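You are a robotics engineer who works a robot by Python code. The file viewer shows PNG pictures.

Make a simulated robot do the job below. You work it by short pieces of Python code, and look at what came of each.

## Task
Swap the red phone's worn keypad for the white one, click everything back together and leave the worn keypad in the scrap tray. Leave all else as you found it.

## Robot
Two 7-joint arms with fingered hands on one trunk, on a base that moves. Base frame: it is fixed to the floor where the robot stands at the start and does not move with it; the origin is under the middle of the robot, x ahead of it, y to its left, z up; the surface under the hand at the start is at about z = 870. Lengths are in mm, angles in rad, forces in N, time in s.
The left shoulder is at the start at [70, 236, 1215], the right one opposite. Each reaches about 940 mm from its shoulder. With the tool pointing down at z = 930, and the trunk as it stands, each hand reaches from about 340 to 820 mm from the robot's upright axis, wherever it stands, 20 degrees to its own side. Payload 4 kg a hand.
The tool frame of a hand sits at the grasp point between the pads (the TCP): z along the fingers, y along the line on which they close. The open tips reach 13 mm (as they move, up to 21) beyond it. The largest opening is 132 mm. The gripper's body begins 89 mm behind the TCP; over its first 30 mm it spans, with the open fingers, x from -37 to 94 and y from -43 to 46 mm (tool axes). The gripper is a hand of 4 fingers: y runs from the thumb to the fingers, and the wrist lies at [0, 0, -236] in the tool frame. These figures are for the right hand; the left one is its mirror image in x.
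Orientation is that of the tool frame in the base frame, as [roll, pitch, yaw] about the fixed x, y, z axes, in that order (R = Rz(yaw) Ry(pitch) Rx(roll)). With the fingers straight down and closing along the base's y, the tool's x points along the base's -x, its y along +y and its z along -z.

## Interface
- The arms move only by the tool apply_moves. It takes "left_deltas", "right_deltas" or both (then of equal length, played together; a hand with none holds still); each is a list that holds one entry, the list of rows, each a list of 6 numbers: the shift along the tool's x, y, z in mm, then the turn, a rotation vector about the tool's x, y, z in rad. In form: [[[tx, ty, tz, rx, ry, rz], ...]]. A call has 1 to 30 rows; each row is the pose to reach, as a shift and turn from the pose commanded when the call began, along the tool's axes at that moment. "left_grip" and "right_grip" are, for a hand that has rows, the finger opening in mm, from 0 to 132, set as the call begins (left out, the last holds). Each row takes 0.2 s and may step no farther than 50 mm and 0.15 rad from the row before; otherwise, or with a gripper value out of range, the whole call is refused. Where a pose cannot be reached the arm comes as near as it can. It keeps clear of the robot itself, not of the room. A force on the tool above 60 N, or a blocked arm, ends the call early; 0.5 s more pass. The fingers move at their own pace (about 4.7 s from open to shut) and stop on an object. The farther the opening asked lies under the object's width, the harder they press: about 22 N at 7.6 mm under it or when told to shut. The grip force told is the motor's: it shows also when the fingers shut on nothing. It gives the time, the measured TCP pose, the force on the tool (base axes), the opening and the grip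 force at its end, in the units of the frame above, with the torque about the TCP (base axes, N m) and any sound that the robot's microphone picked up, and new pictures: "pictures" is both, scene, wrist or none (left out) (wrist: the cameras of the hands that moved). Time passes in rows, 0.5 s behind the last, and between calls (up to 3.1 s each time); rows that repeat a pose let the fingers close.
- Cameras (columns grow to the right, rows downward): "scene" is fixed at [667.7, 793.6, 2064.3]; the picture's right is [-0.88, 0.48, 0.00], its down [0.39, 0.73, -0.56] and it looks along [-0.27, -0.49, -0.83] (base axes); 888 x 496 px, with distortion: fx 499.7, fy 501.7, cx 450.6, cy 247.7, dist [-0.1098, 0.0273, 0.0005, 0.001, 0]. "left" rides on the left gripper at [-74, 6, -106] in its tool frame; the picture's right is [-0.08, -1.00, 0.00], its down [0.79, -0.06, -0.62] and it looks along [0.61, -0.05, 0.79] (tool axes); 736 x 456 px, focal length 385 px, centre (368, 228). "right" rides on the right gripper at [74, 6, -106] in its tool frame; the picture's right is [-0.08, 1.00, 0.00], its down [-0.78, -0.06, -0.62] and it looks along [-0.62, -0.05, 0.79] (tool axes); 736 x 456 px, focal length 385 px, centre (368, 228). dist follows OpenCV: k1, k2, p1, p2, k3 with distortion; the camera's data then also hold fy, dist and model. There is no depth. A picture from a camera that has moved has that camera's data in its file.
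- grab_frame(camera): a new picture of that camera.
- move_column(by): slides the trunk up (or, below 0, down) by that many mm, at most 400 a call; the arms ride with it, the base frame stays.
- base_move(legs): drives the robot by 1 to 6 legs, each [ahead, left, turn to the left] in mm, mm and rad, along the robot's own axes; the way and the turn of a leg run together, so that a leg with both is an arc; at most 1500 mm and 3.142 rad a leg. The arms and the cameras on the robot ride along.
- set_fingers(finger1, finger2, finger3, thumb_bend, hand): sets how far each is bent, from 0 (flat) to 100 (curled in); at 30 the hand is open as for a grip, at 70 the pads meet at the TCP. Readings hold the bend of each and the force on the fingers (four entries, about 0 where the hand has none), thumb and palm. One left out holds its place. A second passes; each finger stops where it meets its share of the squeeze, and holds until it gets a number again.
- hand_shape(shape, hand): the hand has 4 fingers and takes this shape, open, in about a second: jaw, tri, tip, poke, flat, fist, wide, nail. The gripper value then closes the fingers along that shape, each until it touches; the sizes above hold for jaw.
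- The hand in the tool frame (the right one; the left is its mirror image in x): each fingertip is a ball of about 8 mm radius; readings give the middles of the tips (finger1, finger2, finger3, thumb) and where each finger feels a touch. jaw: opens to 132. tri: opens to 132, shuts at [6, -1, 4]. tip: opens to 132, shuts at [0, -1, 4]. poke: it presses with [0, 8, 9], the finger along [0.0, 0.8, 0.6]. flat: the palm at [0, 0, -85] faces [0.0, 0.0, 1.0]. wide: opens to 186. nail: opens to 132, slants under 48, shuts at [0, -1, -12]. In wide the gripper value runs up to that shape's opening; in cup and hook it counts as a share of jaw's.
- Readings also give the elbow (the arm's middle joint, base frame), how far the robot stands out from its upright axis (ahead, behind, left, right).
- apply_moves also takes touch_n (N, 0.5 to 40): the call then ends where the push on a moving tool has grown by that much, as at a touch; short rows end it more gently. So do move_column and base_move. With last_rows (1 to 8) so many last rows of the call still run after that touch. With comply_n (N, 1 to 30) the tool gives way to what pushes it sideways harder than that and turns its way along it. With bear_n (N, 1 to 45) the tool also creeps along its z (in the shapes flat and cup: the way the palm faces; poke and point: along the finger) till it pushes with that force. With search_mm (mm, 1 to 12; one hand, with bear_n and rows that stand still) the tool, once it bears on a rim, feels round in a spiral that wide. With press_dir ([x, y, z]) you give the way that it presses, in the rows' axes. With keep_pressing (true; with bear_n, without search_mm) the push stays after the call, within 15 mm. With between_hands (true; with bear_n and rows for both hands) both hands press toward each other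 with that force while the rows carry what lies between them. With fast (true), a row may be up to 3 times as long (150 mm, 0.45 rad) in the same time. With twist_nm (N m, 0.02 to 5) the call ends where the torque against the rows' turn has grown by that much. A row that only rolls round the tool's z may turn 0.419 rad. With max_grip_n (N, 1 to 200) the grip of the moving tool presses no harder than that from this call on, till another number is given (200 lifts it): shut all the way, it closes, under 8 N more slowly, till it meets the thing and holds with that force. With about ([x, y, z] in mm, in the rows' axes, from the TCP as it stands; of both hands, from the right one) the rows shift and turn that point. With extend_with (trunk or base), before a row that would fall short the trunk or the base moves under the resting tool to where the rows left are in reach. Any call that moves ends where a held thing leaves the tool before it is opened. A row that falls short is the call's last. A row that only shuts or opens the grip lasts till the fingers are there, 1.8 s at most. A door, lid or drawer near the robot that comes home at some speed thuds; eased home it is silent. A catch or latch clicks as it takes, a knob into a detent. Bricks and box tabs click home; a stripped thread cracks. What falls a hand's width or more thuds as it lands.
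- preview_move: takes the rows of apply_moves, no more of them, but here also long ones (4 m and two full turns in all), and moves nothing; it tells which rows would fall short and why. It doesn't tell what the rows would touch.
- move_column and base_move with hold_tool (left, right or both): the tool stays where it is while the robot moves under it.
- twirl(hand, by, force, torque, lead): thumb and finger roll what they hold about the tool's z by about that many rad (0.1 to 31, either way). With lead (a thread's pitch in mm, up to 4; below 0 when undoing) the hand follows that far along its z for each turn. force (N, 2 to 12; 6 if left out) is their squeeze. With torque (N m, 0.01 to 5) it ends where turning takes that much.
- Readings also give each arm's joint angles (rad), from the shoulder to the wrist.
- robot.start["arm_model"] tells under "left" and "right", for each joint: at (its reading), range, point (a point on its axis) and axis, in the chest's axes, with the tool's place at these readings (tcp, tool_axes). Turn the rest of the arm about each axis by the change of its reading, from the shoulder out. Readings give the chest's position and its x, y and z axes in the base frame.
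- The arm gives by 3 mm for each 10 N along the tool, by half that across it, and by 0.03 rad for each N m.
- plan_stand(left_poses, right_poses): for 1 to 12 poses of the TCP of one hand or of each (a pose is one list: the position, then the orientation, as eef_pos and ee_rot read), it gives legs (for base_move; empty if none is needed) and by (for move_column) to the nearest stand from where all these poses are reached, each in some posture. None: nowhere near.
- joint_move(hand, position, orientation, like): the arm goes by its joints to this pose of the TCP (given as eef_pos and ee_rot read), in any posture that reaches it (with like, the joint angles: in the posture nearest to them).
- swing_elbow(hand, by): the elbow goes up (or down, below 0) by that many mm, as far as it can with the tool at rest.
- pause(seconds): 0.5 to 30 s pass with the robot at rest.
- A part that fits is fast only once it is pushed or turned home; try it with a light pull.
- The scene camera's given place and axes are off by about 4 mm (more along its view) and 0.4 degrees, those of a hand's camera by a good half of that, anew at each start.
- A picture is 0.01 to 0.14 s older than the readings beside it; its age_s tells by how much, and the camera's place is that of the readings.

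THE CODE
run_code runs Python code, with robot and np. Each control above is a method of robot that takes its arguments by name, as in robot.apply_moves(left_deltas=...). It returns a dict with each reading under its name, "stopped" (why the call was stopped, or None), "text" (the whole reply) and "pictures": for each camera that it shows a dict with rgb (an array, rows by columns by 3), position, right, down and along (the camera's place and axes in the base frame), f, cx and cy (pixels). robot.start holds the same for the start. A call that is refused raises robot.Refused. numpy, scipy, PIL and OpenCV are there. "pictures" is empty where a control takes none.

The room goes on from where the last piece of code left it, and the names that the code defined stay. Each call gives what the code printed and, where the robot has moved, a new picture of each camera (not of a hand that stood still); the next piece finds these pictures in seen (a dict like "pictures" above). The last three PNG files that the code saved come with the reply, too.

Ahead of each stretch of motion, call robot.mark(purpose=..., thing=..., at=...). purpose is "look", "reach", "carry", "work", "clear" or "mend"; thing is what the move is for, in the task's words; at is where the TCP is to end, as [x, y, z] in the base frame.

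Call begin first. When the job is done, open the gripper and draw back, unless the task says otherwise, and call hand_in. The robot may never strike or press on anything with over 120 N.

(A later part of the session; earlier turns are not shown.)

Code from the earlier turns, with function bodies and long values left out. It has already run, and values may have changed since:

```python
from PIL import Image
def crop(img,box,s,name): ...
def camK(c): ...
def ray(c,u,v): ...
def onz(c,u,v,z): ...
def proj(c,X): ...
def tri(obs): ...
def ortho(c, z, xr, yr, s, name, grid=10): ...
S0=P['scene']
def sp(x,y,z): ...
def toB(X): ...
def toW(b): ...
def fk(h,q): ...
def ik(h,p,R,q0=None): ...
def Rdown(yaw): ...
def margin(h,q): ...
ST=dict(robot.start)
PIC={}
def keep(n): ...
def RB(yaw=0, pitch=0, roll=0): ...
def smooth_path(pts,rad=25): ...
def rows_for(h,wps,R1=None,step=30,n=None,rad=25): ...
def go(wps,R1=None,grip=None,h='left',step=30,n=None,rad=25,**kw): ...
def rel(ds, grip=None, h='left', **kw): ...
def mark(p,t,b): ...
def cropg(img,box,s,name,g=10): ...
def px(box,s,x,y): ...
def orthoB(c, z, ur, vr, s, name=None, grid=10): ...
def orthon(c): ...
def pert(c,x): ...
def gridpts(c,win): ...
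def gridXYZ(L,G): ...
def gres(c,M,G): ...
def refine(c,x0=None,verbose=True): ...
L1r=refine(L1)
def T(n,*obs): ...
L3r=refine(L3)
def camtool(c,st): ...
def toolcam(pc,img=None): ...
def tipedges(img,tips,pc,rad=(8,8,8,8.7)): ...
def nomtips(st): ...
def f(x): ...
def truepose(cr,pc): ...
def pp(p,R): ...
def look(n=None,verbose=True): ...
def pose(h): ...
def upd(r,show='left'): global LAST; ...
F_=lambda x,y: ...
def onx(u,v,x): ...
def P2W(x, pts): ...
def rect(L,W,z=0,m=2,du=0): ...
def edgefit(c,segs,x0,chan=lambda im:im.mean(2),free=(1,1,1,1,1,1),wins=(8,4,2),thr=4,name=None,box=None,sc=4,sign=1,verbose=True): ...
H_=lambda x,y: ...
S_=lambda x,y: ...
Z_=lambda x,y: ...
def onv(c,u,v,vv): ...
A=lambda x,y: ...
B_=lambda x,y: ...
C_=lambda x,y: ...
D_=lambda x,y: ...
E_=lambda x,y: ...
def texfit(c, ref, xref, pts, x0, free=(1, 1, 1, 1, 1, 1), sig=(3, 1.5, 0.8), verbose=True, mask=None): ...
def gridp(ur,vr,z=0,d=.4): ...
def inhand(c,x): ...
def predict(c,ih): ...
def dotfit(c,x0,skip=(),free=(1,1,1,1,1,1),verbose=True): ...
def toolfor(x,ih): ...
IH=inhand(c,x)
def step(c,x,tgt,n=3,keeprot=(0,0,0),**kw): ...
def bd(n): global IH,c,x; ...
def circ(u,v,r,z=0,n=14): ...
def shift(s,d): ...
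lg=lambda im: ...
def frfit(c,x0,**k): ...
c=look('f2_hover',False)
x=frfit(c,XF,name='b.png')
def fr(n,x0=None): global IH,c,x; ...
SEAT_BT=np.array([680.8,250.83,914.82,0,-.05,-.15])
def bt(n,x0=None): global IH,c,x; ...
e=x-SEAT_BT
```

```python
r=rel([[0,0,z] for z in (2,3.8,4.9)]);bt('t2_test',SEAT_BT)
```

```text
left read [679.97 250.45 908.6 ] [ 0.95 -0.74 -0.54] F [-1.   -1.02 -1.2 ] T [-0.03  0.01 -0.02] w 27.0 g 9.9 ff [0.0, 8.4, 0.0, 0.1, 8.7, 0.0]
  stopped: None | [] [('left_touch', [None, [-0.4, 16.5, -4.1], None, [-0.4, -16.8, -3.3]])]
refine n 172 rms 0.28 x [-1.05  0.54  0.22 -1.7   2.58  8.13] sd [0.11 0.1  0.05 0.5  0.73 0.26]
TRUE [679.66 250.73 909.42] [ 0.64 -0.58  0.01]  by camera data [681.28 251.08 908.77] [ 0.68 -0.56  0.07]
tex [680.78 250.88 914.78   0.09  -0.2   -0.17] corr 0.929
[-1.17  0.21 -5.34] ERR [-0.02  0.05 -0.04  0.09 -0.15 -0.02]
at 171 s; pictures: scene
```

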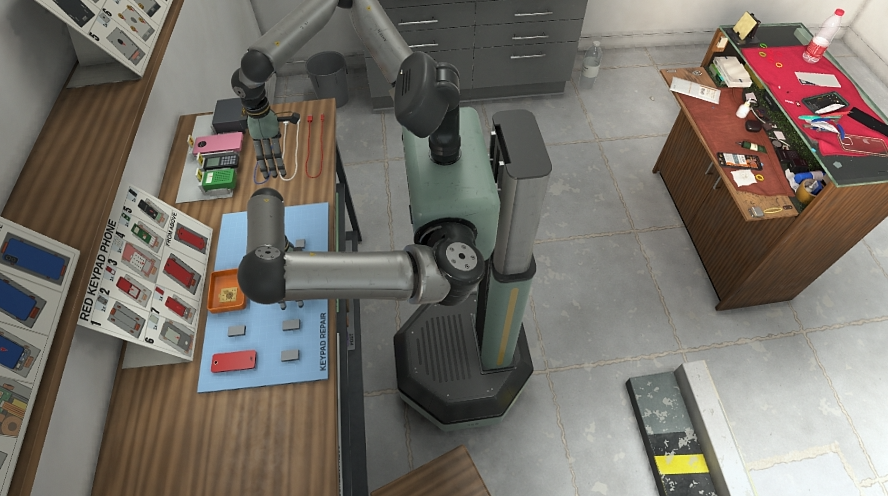

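```python
CV=circ(45.1,0,4.65,z=.3,n=20)+[((-56.5,-15,0),(-56.5,15,0))]+[((a,s*24,0),(b,s*24,0)) for s in(-1,1) for a,b in ((14,46),(-48,-20))]
rg=lambda im:(im[...,0]-im[...,1])/(im[...,0]+im[...,1]+30)*200
def cvfit(c,x0,**k):
    x=edgefit(c,CV,x0,chan=rg,sign=0,wins=(5,3),free=(1,1,0,0,0,1),verbose=False)
    return edgefit(c,CV,x,chan=rg,sign=0,wins=(3,2,2),**k)
X0=np.array([692.7,250.7,916.3,0,0,0])
xs=[cvfit(k,X0) for k in (L3r,PIC['cover_pre'],PIC['cover_grip'])]
XC=cvfit(PIC['cover_rel'],[832,460.3,891.4,0,0,0],name='a.png')
mark('clear',"red phone's battery",[679.7,250.7,910])
r=rel([[0,0,-.3]]*2,grip=34);bt('t2_rel',SEAT_BT)
mark('reach',"red phone's back cover",[XC[0],XC[1],XC[2]-5])
r=go([[679.7,250.7,934],[XC[0],XC[1]+.4,932],[XC[0],XC[1]+.4,898]],RB(XC[5],0,.2),step=32,n=15,rad=20,grip=47)
c=look('c2_hover',False);x=cvfit(c,XC);print(inhand(c,x)[0],ST['left_fingertips'])
```

```text
fit [693.25 250.91 917.57  -0.17  -0.91  -0.02] n 157 / 163 med 0.24
fit [693.41 250.83 917.67  -0.39  -0.77  -0.  ] n 153 / 163 med 0.27
fit [693.27 250.89 917.77  -0.51  -0.15   0.02] n 150 / 163 med 0.28
fit [832.88 461.15 892.17   0.19  -1.04   0.04] n 163 / 163 med 0.25
left read [680.18 250.75 908.  ] [ 0.95 -0.74 -0.54] F [-0.63 -0.03  1.  ] T [ 0.01  0.01 -0.02] w 33.9 g 0.1 ff [0.0, 0.0, 0.1, 0.0, 0.0, 0.0]
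  stopped: None | [] []
refine n 195 rms 0.28 x [-0.95  0.56  0.45 -1.33  2.87  7.92] sd [0.08 0.07 0.05 0.33 0.57 0.22]
TRUE [679.85 251.09 908.97] [ 0.69 -0.56 -0.  ]  by camera data [681.4  251.37 908.07] [ 0.71 -0.56  0.07]
tex [680.81 250.88 914.85   0.1   -0.1   -0.15] corr 0.93
[-1.02 -0.14 -5.87] ERR [ 0.01  0.05  0.03  0.1  -0.05 -0.  ]
left read [834.1  460.38 897.5 ] [ 0.44 -0.17 -0.6 ] F [0.23 0.52 0.1 ] T [0.02 0.01 0.03] w 44.1 g 0.0 ff [0.1, 0.1, 0.1, 0.1, 0.0, 0.0]
  stopped: None | [] []
refine n 401 rms 0.27 x [ 0.15  1.93  0.15 -2.21  5.15  7.9 ] sd [0.03 0.05 0.05 0.26 0.23 0.15]
TRUE [834.05 461.37 899.17] [ 0.36  0.04 -0.07]  by camera data [834.74 460.38 898.4 ] [ 0.43 -0.09  0.01]
fit [832.67 461.04 891.7   -0.37  -0.75  -0.03] n 163 / 163 med 0.26
[ 1.38 -0.38  7.47] [[-22.8, 101.3, -11.3], [-0.3, 30.9, -10.8], [22.9, 102.3, -12.5], [-0.2, -33.7, -12.8]]
at 176 s; pictures: scene, left, a.png
```

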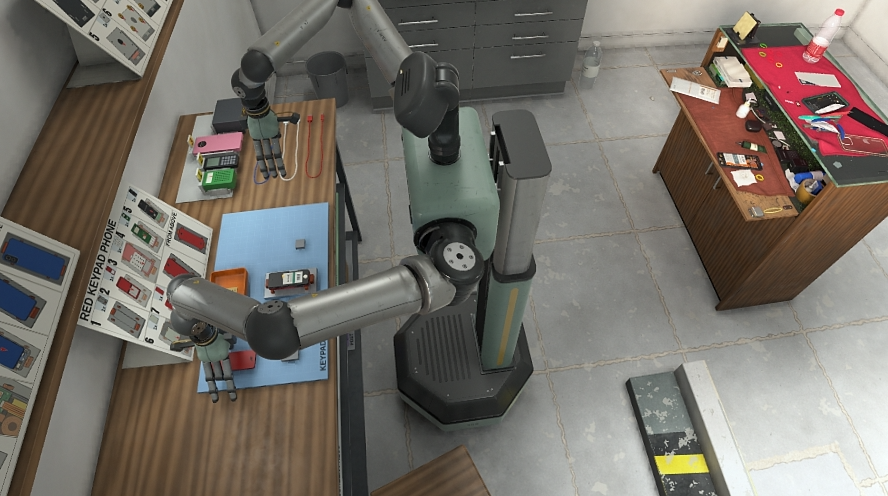

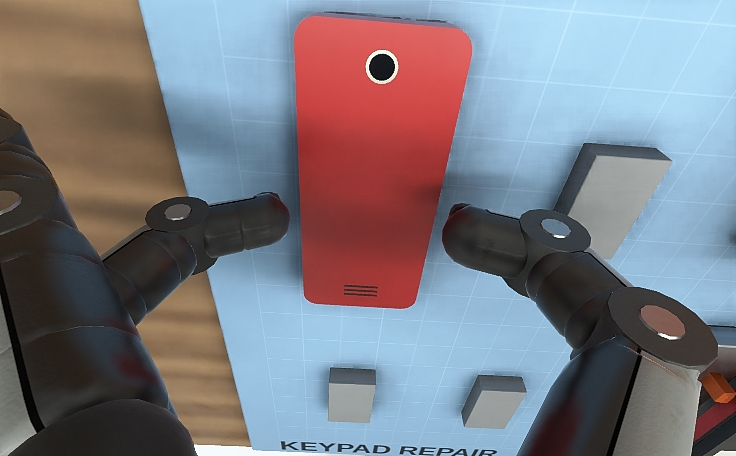

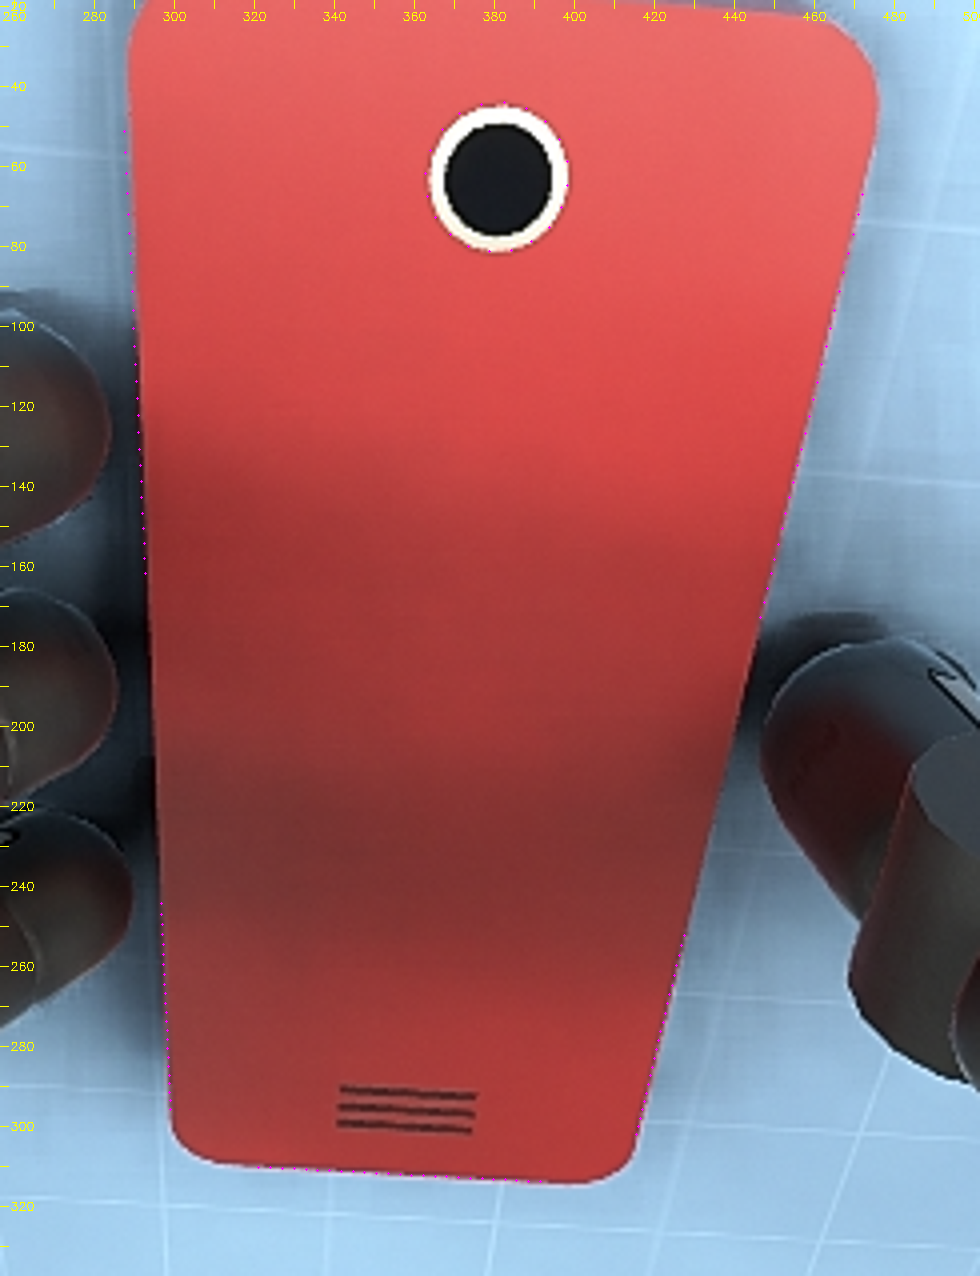

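```python
CV=circ(45.1,0,4.6,z=.3,n=20)+[((-56.5,-15,0),(-56.5,15,0))]+[((a,s*24,0),(b,s*24,0)) for s in(-1,1) for a,b in ((14,38),(-48,-40))]+[((a,s*24,0),(b,s*24,0)) for s in(-1,1) for a,b in ((-24,-14),)]
rg=lambda im:im[...,1]
xs=[cvfit(k,X0) for k in (L3r,PIC['cover_pre'],PIC['cover_grip'])]
ih=inhand(PIC['cover_grip'],xs[2]);print(ih[0])
for k in ('cover_up','cover_r4','cover_down'):
    xx=cvfit(PIC[k],predict(PIC[k],ih));print('  ',inhand(PIC[k],xx)[0],predict(PIC[k],ih))
cvfit(PIC['cover_rel'],XC);XC=cvfit(c,XC,name='a.png')
```

```text
fit [693.11 250.74 917.29  -0.16  -0.73   0.12] n 133 / 133 med 0.22
fit [692.2  250.61 917.34   0.11  -0.64   0.08] n 108 / 133 med 0.26
fit [692.11 250.68 917.17  -0.12  -0.9    0.23] n 106 / 133 med 0.22
[ 0.52  0.24 -0.98]
fit [693.49 250.92 934.96  -0.4   -0.55  -0.  ] n 130 / 133 med 0.25
   [-0.67 -0.02 -1.01] [692.3  251.18 934.94  -0.19  -0.92   0.24]
fit [834.04 460.42 911.27   0.18  -1.03   0.  ] n 133 / 133 med 0.25
   [-0.73 -0.01 -1.07] [832.8  460.67 911.18   0.19  -1.28   0.23]
fit [832.65 460.87 895.07   0.27  -0.85  -0.09] n 133 / 133 med 0.24
   [-0.71  0.03 -1.07] [831.41 461.08 894.97   0.21  -1.22   0.21]
fit [832.61 461.08 891.67  -0.06  -0.68  -0.07] n 131 / 133 med 0.24
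fit [832.51 460.9  891.41  -0.16  -0.56   0.  ] n 133 / 133 med 0.25
at 176 s; pictures: a.png
```

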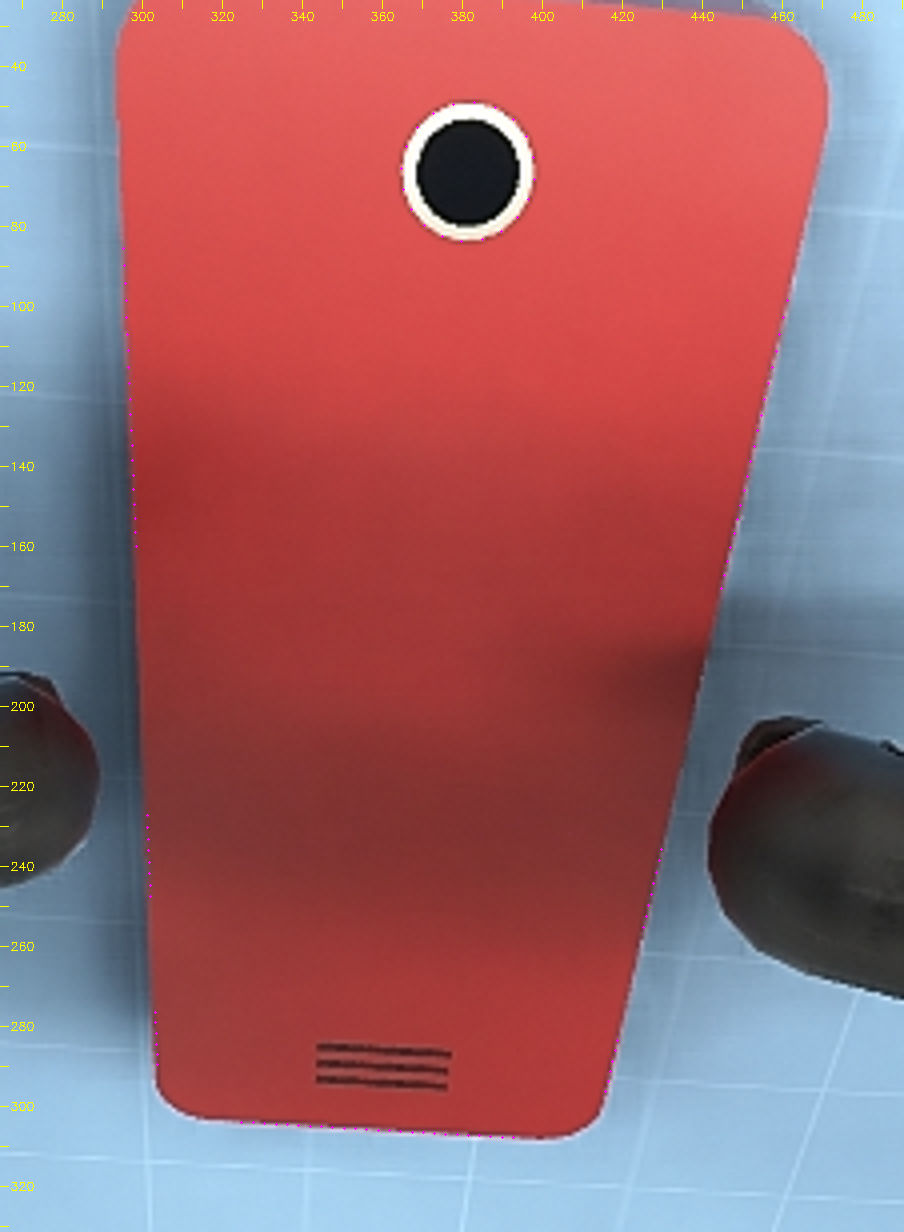

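```python
X0=np.array([693.2,250.74,917.3,0,-.7,0])
xs=[cvfit(k,X0) for k in (L3r,PIC['cover_pre'],PIC['cover_grip'])]
SEAT_CV=np.mean(xs,0)+[.05,.05,0,0,0,-.16];print(SEAT_CV)
def cv(n,x0=None):
    global c,x,IH
    c=look(n,False);x=cvfit(c,predict(c,IH) if x0 is None else x0);IH=inhand(c,x);print(IH[0],'ERR',x-SEAT_CV)
r=go([[832.3,461.1,886.0]],RB(0,0,.2),n=4);cv('c2_pre',XC)
if -6.4<IH[0][2]<-4.6 and abs(x[2]-XC[2])<.7:
    r=rel([[0,0,0]]*4,grip=28,max_grip_n=13);cv('c2_grip')
print(ST['left_fingertips'])
```

```text
fit [693.13 250.75 917.3   -0.18  -0.73   0.1 ] n 133 / 133 med 0.23
fit [692.21 250.62 917.37   0.14  -0.65   0.05] n 108 / 133 med 0.27
fit [692.15 250.68 917.23  -0.1   -0.93   0.22] n 108 / 133 med 0.24
[692.55 250.73 917.3   -0.05  -0.77  -0.04]
left read [834.21 460.63 885.2 ] [ 0.44 -0.17 -0.6 ] F [-0.57 -0.75  0.5 ] T [-0.03 -0.01  0.  ] w 44.1 g 0.0 ff [0.1, 0.0, 0.0, 0.0, 0.0, 0.0]
  stopped: None | [] []
refine n 313 rms 0.28 x [-0.98  1.79  1.2  -1.84  2.27  8.98] sd [0.04 0.06 0.06 0.32 0.28 0.19]
TRUE [832.87 461.25 887.43] [ 0.33  0.05 -0.06]  by camera data [834.38 460.43 885.83] [ 0.37  0.09 -0.04]
fit [832.58 460.96 891.49  -0.13  -0.55   0.01] n 124 / 133 med 0.24
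[ 0.28 -0.26 -4.06] ERR [140.04 210.23 -25.81  -0.09   0.22   0.05]
[[-22.8, 101.3, -11.3], [-0.3, 30.9, -10.8], [22.9, 102.3, -12.5], [-0.2, -33.7, -12.8]]
at 177 s; pictures: scene, left
```

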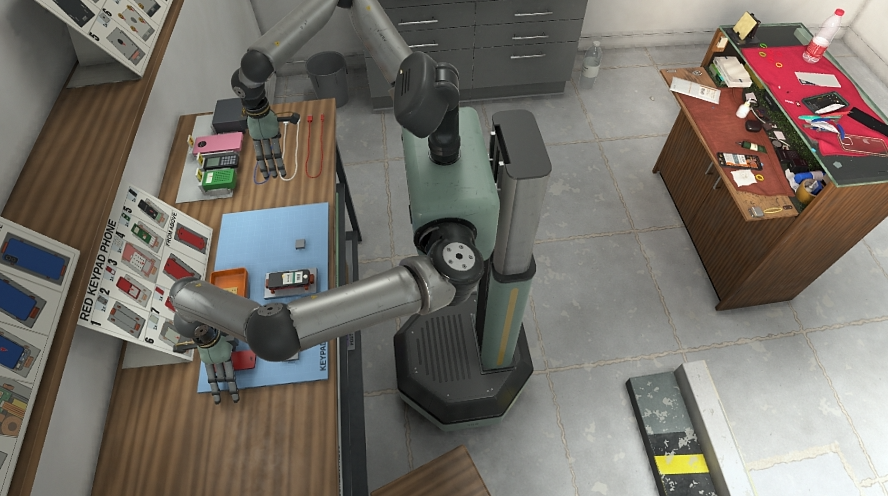

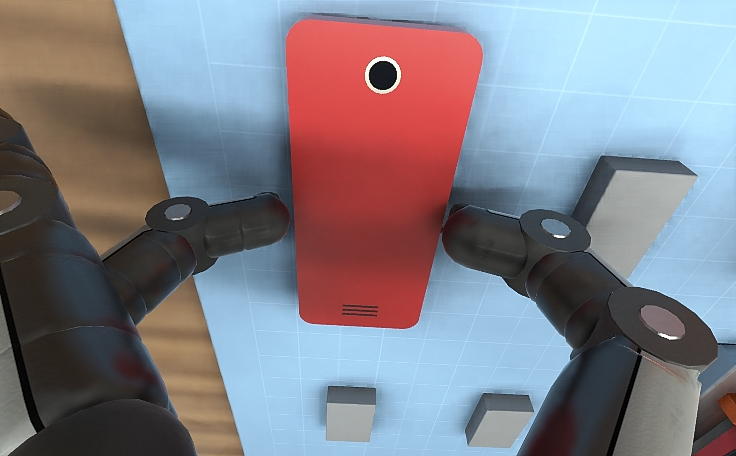

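```python
def cvfit(c,x0,**k): return edgefit(c,CV,x0,chan=rg,sign=0,wins=(2,1.5,1.5),**k)
xs=[cvfit(k,X0) for k in (L3r,PIC['cover_pre'],PIC['cover_grip'])]
SEAT_CV=np.mean(xs,0)+[.05,.05,0,0,0,-.16];print(SEAT_CV)
r=rel([[-.3,0,-.9],[-.3,0,-1.6]]);cv('c2_pre',XC)
if -6.6<IH[0][2]<-4.8 and abs(x[2]-XC[2])<.7:
    r=rel([[0,0,0]]*4,grip=28,max_grip_n=13);cv('c2_grip',XC)
print(ST['left_fingertips']);cvfit(c,x,name='a.png');
```

```text
fit [693.13 250.74 917.29  -0.16  -0.71   0.12] n 131 / 133 med 0.22
fit [693.21 250.72 917.61  -0.25  -0.08  -0.03] n 123 / 133 med 0.24
fit [693.18 250.79 917.47  -0.13  -0.33   0.02] n 127 / 133 med 0.23
[693.22 250.8  917.46  -0.18  -0.37  -0.13]
left read [833.73 460.77 884.5 ] [ 0.44 -0.17 -0.6 ] F [-0.19 -0.07 -0.7 ] T [-0.02  0.02 -0.03] w 44.1 g 0.0 ff [0.1, 0.0, 0.0, 0.0, 0.0, 0.0]
  stopped: None | [] []
refine n 309 rms 0.28 x [-0.11  2.44  0.16 -2.12  3.95  8.36] sd [0.04 0.06 0.05 0.32 0.27 0.18]
TRUE [832.31 461.26 886.57] [ 0.35  0.03 -0.05]  by camera data [833.13 459.78 885.88] [ 0.41 -0.03 -0.  ]
fit [832.53 460.94 891.38  -0.14  -0.51   0.  ] n 124 / 133 med 0.26
[-0.22 -0.3  -4.83] ERR [139.31 210.14 -26.07   0.04  -0.14   0.13]
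left read [833.9  460.62 884.7 ] [ 0.55 -0.17 -0.6 ] F [0.2  0.61 1.8 ] T [-0.01 -0.    0.  ] w 40.4 g 13.2 ff [0.0, 11.4, 0.1, 0.0, 10.7, 0.0]
  stopped: None | [] [('left_touch', [None, [0.5, 25.2, -2.5], None, [-0.4, -22.7, -2.2]])]
refine n 299 rms 0.27 x [-0.47  2.55 -0.36 -2.39  3.94  8.61] sd [0.03 0.05 0.05 0.31 0.27 0.18]
TRUE [832.06 461.12 886.25] [ 0.36  0.03 -0.04]  by camera data [833.24 459.56 886.07] [ 0.44 -0.03 -0.01]
fit [829.53 462.53 884.26   0.65   4.39  -1.48] n 59 / 133 med 0.26
[2.53 1.4  2.01] ERR [136.3  211.73 -33.19   0.83   4.77  -1.35]
[[-23.3, 85.3, 1.3], [-0.1, 28.7, -10.9], [22.9, 88.7, -0.5], [-0.5, -29.1, -11.9]]
fit [829.04 462.57 882.79   0.79   5.58  -1.55] n 67 / 133 med 0.25
at 180 s; pictures: scene, left, a.png
```

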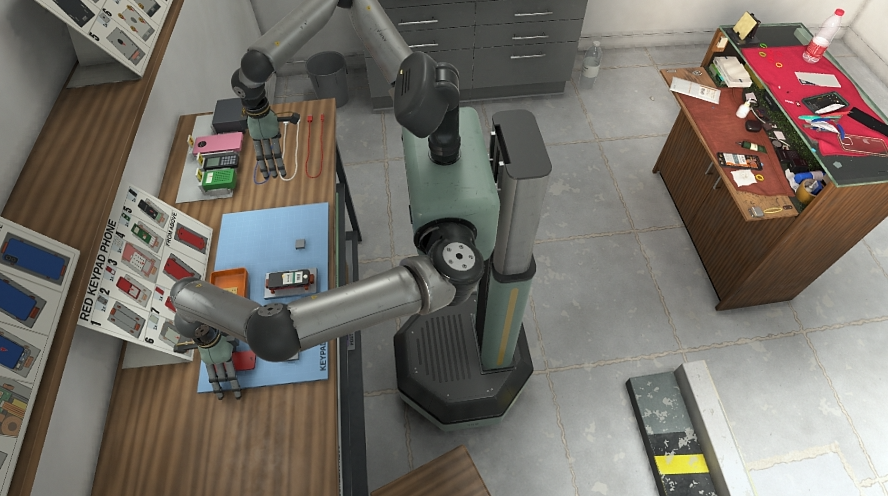

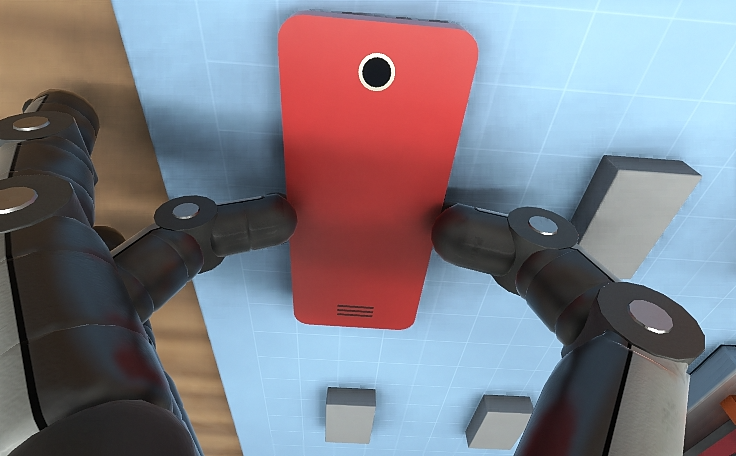

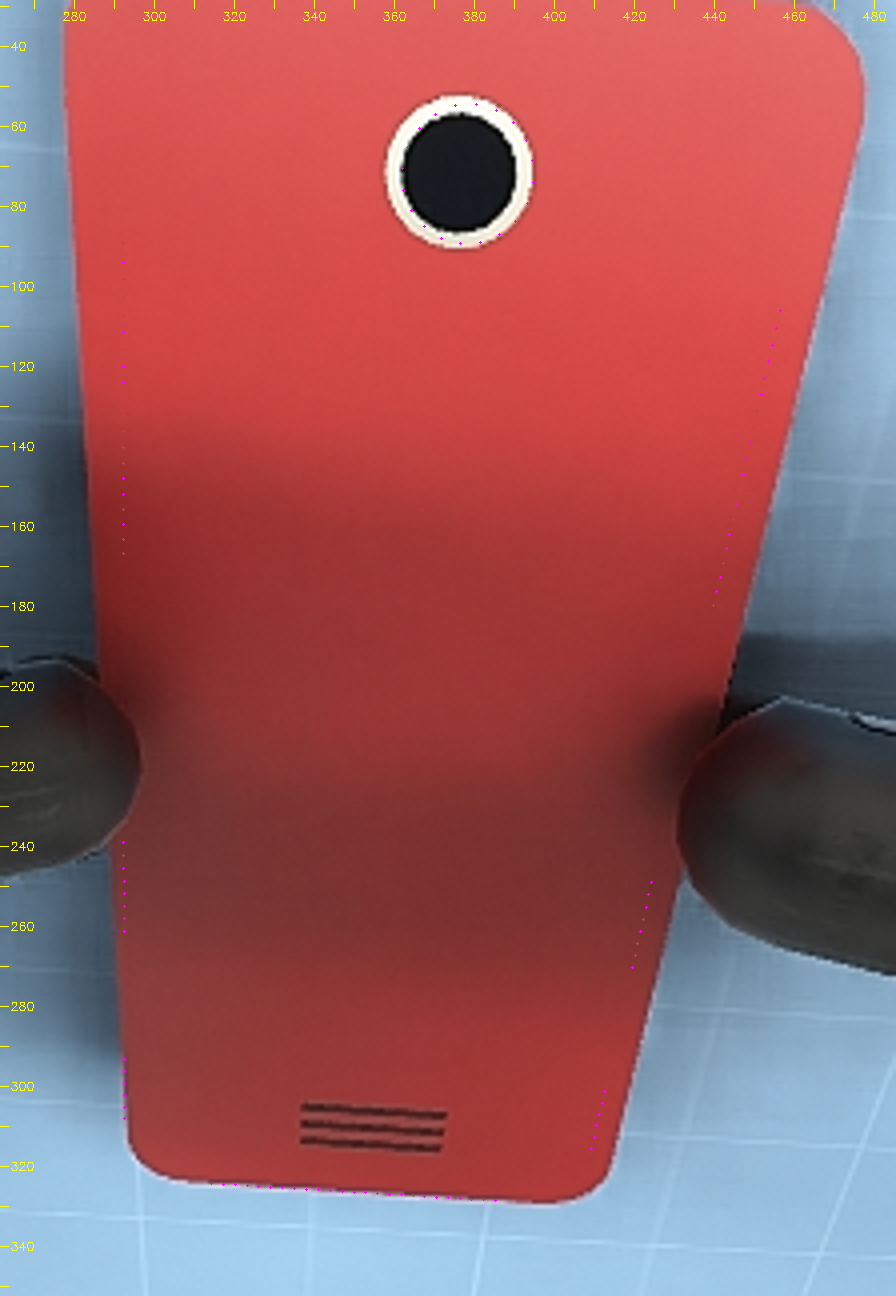

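```python
CV=circ(45.1,0,4.6,z=.3,n=20)+[(b,a) for a,b in circ(45.1,0,3.65,z=.3,n=20)]+[((-56.5,15,0),(-56.5,-15,0))]+[((b,24,0),(a,24,0)) for a,b in ((18,47),(-48,-16))]+[((a,-24,0),(b,-24,0)) for a,b in ((14,47),(-48,-14))]
def cvfit(c,x0,**k):
    x=edgefit(c,CV,x0,chan=rg,sign=1,wins=(7,4),free=(1,1,0,0,0,1),verbose=False)
    return edgefit(c,CV,x,chan=rg,sign=1,wins=(4,2,1.5),**k)
xs=[cvfit(k,X0) for k in (L3r,PIC['cover_pre'],PIC['cover_grip'])]
for k in ('cover_up','cover_r4'):
    xx=cvfit(PIC[k],predict(PIC[k],inhand(PIC['cover_grip'],xs[2])));print('  ',inhand(PIC[k],xx)[0],inhand(PIC['cover_grip'],xs[2])[0])
for k in ('cover_rel','c2_hover','c2_pre'): cvfit(PIC[k],XC)
x=cvfit(c,XC+[0,1.3,0,0,0,0],name='a.png');IH=inhand(c,x);print(IH[0])
```

```text
fit [693.11 250.74 917.28  -0.2   -0.71   0.12] n 184 / 210 med 0.25
fit [693.19 250.58 917.14  -0.29  -0.53   0.13] n 175 / 210 med 0.24
fit [693.12 250.63 916.93  -0.38  -0.7    0.19] n 174 / 210 med 0.24
fit [693.34 250.94 935.14  -0.47   0.1   -0.07] n 174 / 210 med 0.23
   [-0.52  0.   -1.18] [-0.49  0.19 -0.75]
fit [833.92 460.37 911.03   0.    -0.88   0.02] n 191 / 210 med 0.26
   [-0.6  -0.06 -0.83] [-0.49  0.19 -0.75]
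fit [832.45 460.94 891.33  -0.2   -0.48   0.05] n 187 / 210 med 0.24
fit [832.49 460.89 891.4   -0.15  -0.54   0.03] n 209 / 210 med 0.25
fit [832.48 460.88 891.29  -0.11  -0.44   0.04] n 200 / 210 med 0.24
fit [832.66 462.56 891.36  -0.5   -0.48  -0.13] n 203 / 210 med 0.25
[-0.6   1.48 -5.09]
at 180 s; pictures: a.png
```

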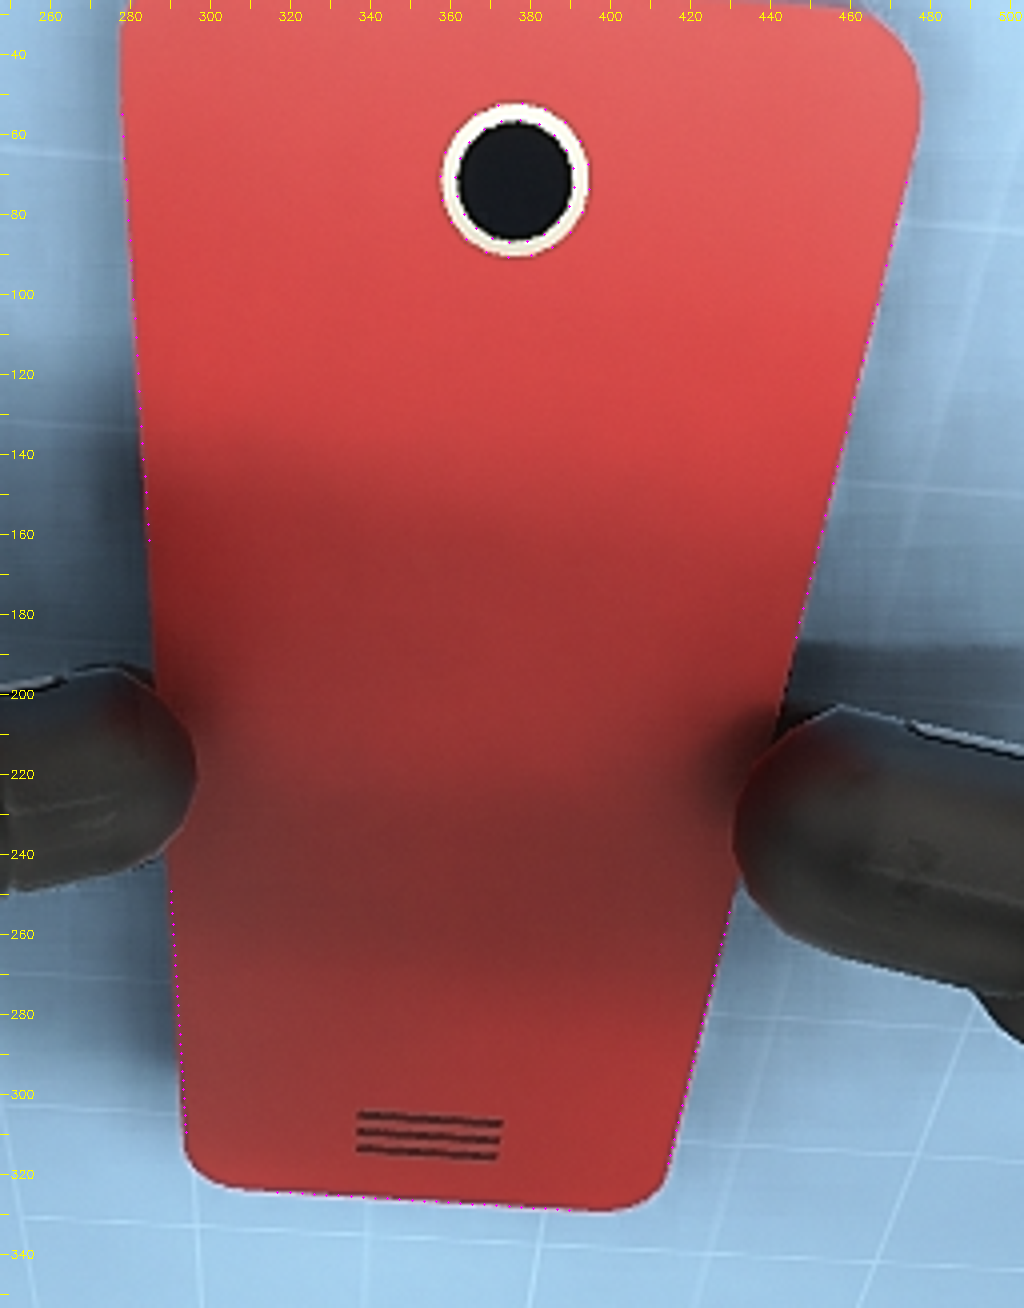

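```python
SEAT_CV=np.array([693.18,250.75,917.1,-.2,-.55,-.1])
mark('carry',"red phone's back cover",toolfor(SEAT_CV,IH)[0])
p,R=toolfor(SEAT_CV+[0,0,14,0,0,0],IH)
r=go([[832,461,938],[p[0],p[1],941],p],R,step=30,n=17,rad=22);cv('c2_h1')
if r['stopped'] is None and ST['left_grasp_force']>6:
    r=step(c,x,SEAT_CV+[0,0,8.5,0,0,0],n=4,keeprot=[abs(a)<.3 for a in (x-SEAT_CV)[3:]]);cv('c2_h2')
```

```text
left read [691.3  249.08 922.5 ] [ 0.55 -0.17 -0.6 ] F [0.97 0.26 1.  ] T [-0.    0.03 -0.01] w 40.1 g 12.5 ff [0.0, 11.4, 0.1, 0.0, 11.1, 0.0]
  stopped: None | [] [('left_touch', [None, [-0.2, 25.2, -3.8], None, [-0.3, -23.2, -2.5]])]
refine n 231 rms 0.26 x [ 1.23  0.64  1.28 -1.22  2.97  7.88] sd [0.08 0.08 0.04 0.33 0.54 0.18]
TRUE [692.   248.29 924.92] [ 0.47  0.06 -0.03]  by camera data [691.38 248.48 923.18] [0.48 0.06 0.05]
fit [692.56 249.87 930.4   -0.55   0.21  -0.24] n 185 / 210 med 0.22
[-0.56  1.61 -5.47] ERR [-0.62 -0.88 13.3  -0.35  0.76 -0.14]
left read [692.16 250.47 918.1 ] [ 1.18 -0.97 -0.54] F [ 0.69  0.15 -0.1 ] T [-0.01  0.02 -0.01] w 40.1 g 13.0 ff [0.0, 11.4, 0.0, 0.0, 11.1, 0.0]
  stopped: None | [] [('left_touch', [None, [-1.1, 25.0, -2.8], None, [0.2, -23.3, -2.9]])]
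refine n 217 rms 0.26 x [ 2.02  0.25  0.71 -1.99  5.09  7.55] sd [0.08 0.07 0.04 0.32 0.5  0.18]
TRUE [692.63 249.25 920.16] [ 0.94 -0.76 -0.08]  by camera data [691.44 249.88 918.84] [ 0.99 -0.88  0.01]
fit [693.12 250.78 925.62  -0.27  -0.63  -0.27] n 180 / 210 med 0.25
[-0.56  1.61 -5.43] ERR [-0.06  0.03  8.52 -0.07 -0.08 -0.17]
at 185 s; pictures: scene, left
```

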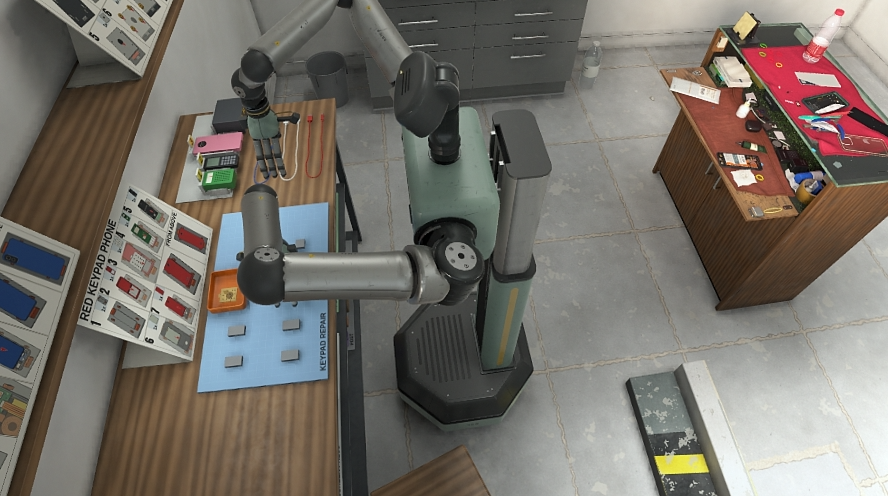

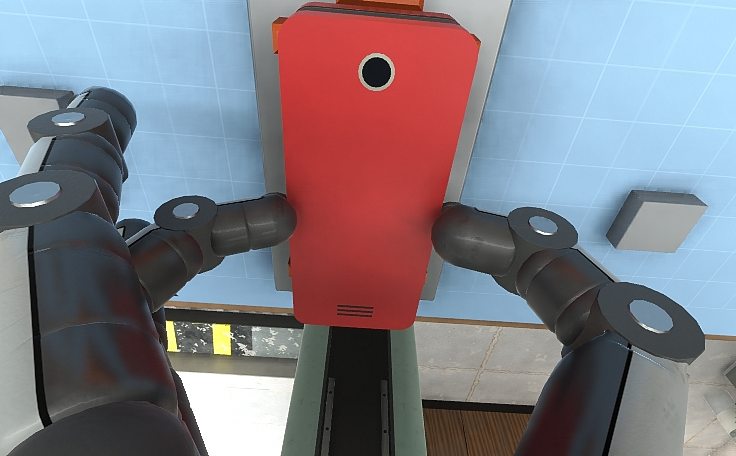

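```python
r=rel([[0,0,-z] for z in (1.8,3.2,4.4,5.4)]);cv('c2_h3')
```

```text
left read [692.29 248.7  913.3 ] [ 1.01 -0.97 -0.71] F [ 0.8  -0.13 -0.5 ] T [-0.04 -0.    0.02] w 40.1 g 13.3 ff [0.0, 11.1, 0.1, 0.0, 11.5, 0.0]
  stopped: None | [] [('left_touch', [None, [-0.5, 25.5, -3.0], None, [0.4, -23.1, -3.0]])]
refine n 200 rms 0.26 x [ 0.73  0.31  0.14 -0.67  3.87  6.73] sd [0.07 0.07 0.04 0.34 0.49 0.19]
TRUE [692.25 249.56 914.95] [ 0.9  -0.8  -0.09]  by camera data [692.23 249.94 914.29] [ 0.88 -0.85  0.05]
fit [692.71 251.09 920.38  -0.31  -0.68  -0.29] n 164 / 210 med 0.25
[-0.54  1.61 -5.4 ] ERR [-0.47  0.34  3.28 -0.11 -0.13 -0.19]
at 186 s; pictures: scene, left
```

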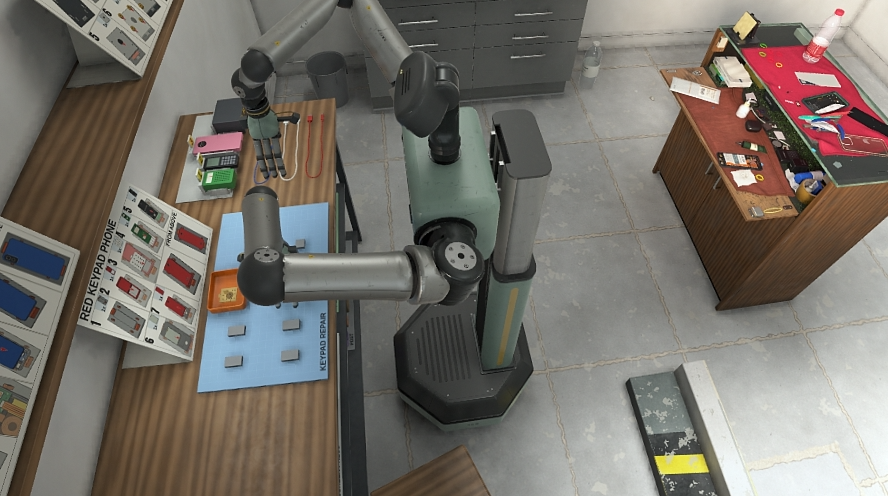

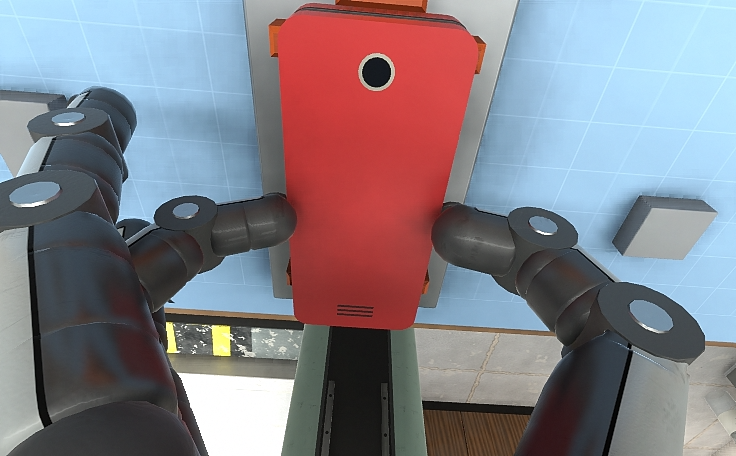

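```python
mark('work',"red phone's back cover",[692.7,249.3,911])
r=rel([[.4,-.3,-z] for z in (.8,1.8,3,4.2,5.4,6.6,7.8,9)],touch_n=13);cv('c2_press',SEAT_CV)
```

```text
left read [692.59 249.89 909.4 ] [ 1.01 -1.03 -0.6 ] F [-0.43 -0.27  3.6 ] T [ 0.02 -0.    0.02] w 40.9 g 13.1 ff [0.0, 12.7, 0.1, 0.1, 11.4, 0.0]
  stopped: stopped in row 8 (left hand): the force on the tool changed by as much as was asked; the commanded pose now lies on the row's line, as far along as the tool got | ['heard: snap', "stopped in row 8 (left hand): the force on the tool changed by as much as was asked; the commanded pose now lies on the row's line, as far along as the tool got"] [('left_touch', [None, [0.3, 24.5, -3.5], None, [-0.2, -23.2, -4.2]])]
refine n 186 rms 0.25 x [ 0.18  1.62 -0.95 -1.11  4.97  7.76] sd [0.07 0.07 0.04 0.33 0.46 0.19]
TRUE [692.73 249.28 911.36] [ 0.97 -0.72 -0.06]  by camera data [693.37 248.46 911.71] [ 0.98 -0.84  0.02]
fit [693.21 250.83 917.52  -0.49   0.19  -0.26] n 163 / 210 med 0.23
[-0.56  1.65 -6.14] ERR [ 0.03  0.08  0.42 -0.29  0.74 -0.16]
at 188 s; pictures: scene, left
```

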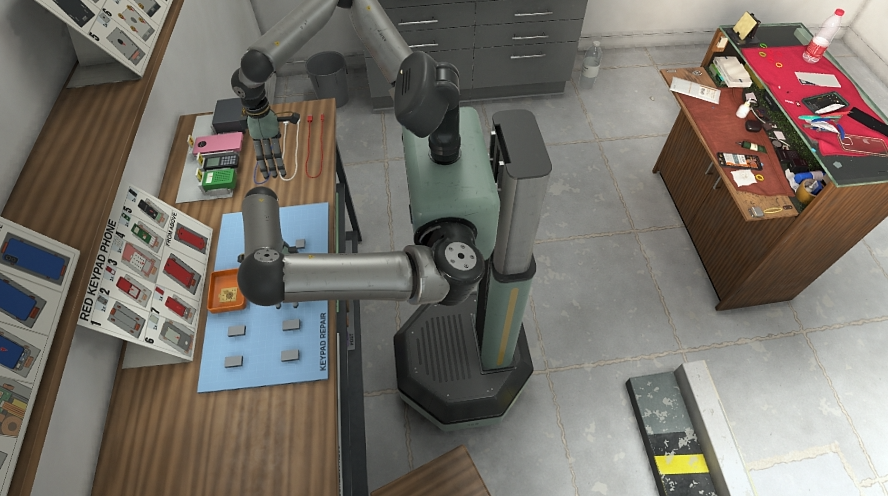

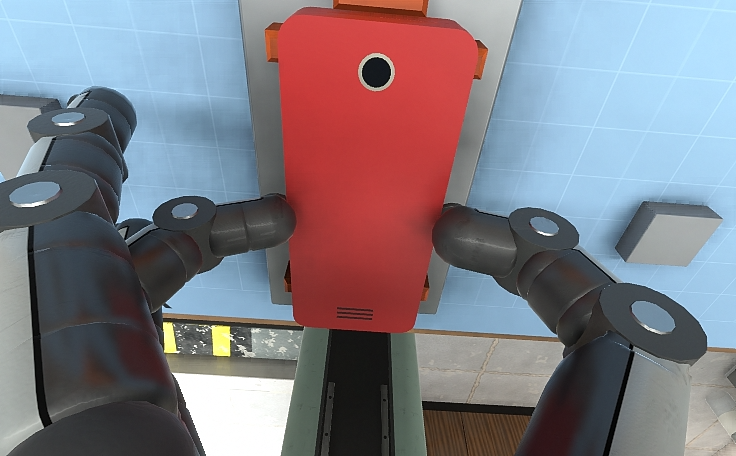

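```python
def ends(c):
    out=[]
    for ur,vr,lo in (((640,653),(241,260),0),((732,744),(245,257),1)):
        im=orthoB(c,916.8,ur,vr,20,grid=0).astype(float)[...,0]
        if lo: w=(im<50).astype(float)
        else: w=np.clip(np.median(im,axis=0,keepdims=True)*0+np.percentile(im,70)-im-18,0,None)
        rr,cc=np.indices(im.shape);out+= [ur[1]-(w*rr).sum()/w.sum()/20,vr[1]-(w*cc).sum()/w.sum()/20]
    return np.array(out+[out[2]-out[0]])
for k in (L3r,PIC['cover_pre'],PIC['cover_grip'],c): print(ends(k))
r=rel([[0,0,z] for z in (1.6,2.9)]);cv('c2_test',SEAT_CV);print(ends(c))
Image.fromarray(np.hstack([orthoB(k,916.8,(625,760),(215,285),8) for k in (PIC['cover_pre'],c)])).save('a.png')
```

```text
[646.94 250.83 737.91 250.79  90.97]
[647.01 250.99 737.97 250.64  90.96]
[647.02 250.91 737.94 250.73  90.91]
[647.09 251.09 738.06 250.61  90.97]
left read [691.52 250.45 909.4 ] [ 1.12 -0.92 -0.6 ] F [-0.81 -0.41 -1.6 ] T [0.03 0.01 0.04] w 39.7 g 12.7 ff [0.0, 10.9, 0.1, 0.1, 10.6, 0.0]
  stopped: None | [] [('left_touch', [None, [0.0, 25.2, -3.8], None, [0.0, -24.2, -3.2]])]
refine n 186 rms 0.26 x [-0.47  0.96  0.51 -1.07  3.26  8.72] sd [0.07 0.08 0.04 0.35 0.5  0.2 ]
TRUE [692.71 249.5  911.83] [ 1.02 -0.7  -0.07]  by camera data [693.82 249.41 910.85] [ 1.02 -0.72 -0.04]
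fit [693.18 250.83 917.53  -0.66   0.18  -0.25] n 161 / 210 med 0.24
[-0.54  1.43 -5.68] ERR [-0.    0.08  0.43 -0.46  0.73 -0.15]
[647.03 251.11 738.04 250.62  91.  ]
at 188 s; pictures: scene, a.png
```

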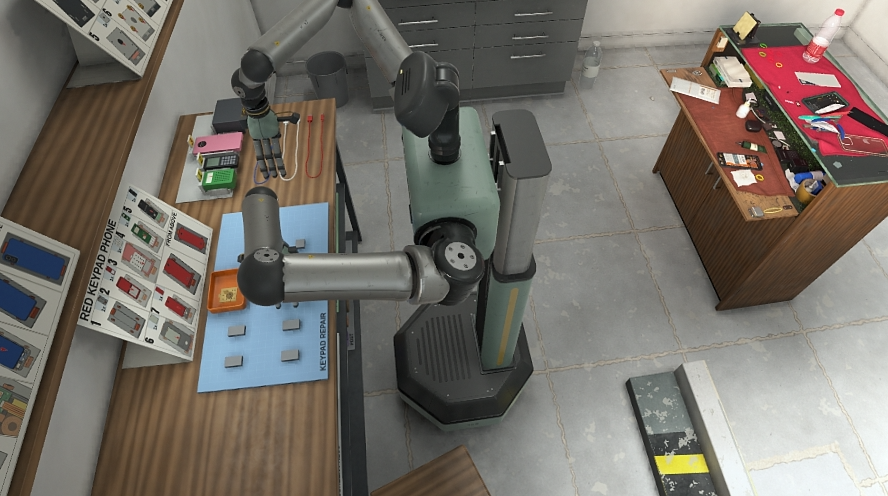

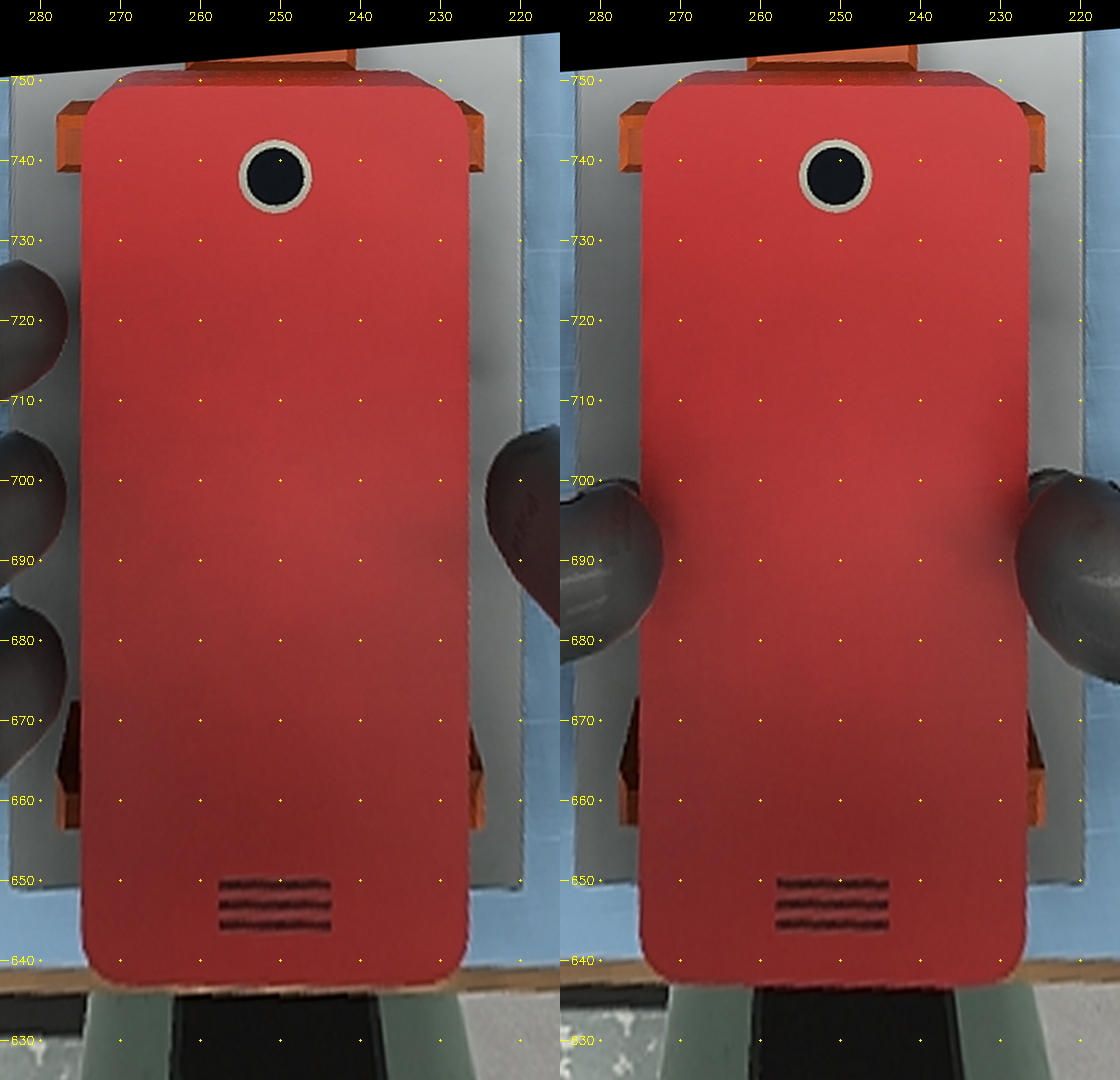

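```python
mark('clear',"red phone",[690,420,1030])
r=rel([[0,0,-.3]]*2,grip=48)
r=go([[692.7,249.5,965],[690,420,1030]],RB(0),step=35,n=12,rad=30,grip=100)
c=look('end',False)
cropg(c['rgb'],(516,0,736,230),5,'a.png')
s=robot.grab_frame(camera='scene')['pictures']['scene']
Image.fromarray(np.hstack([cropg(k['rgb'],(170,90,350,400),4,None) for k in (S0,s)])).save('b.png')
Image.fromarray(np.hstack([orthoB(k,916.8,(615,770),(205,300),7) for k in (L1r,c)])).save('c.png')
```

```text
left read [692.13 250.25 912.2 ] [ 1.01 -1.03 -0.6 ] F [ 0.35 -0.08  0.9 ] T [0. 0. 0.] w 49.1 g 0.0 ff [0.1, 0.0, 0.1, 0.0, 0.1, 0.1]
  stopped: None | [] []
refine n 206 rms 0.26 x [-0.99  0.41  0.6  -2.    3.37  7.71] sd [0.07 0.07 0.04 0.31 0.46 0.19]
TRUE [692.93 249.71 913.03] [ 0.9  -0.78 -0.06]  by camera data [694.57 250.2  911.94] [ 0.96 -0.81  0.02]
left read [ 690.53  420.74 1028.6 ] [ 0.02 -0.46 -0.43] F [ 0.34 -0.62  0.1 ] T [-0.03  0.01  0.04] w 98.9 g 0.0 ff [0.0, 0.1, 0.0, 0.1, 0.1, 0.0]
  stopped: None | [] []
refine n 346 rms 0.19 x [-0.42  1.1   0.42 -2.27 -0.22  7.22] sd [0.21 0.08 0.09 0.27 0.81 0.14]
TRUE [ 689.2   419.81 1031.2 ] [-0.26 -0.42  0.04]  by camera data [ 689.91  419.59 1030.56] [-0.18 -0.24  0.15]
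at 193 s; pictures: scene, left, a.png, b.png, c.png
```

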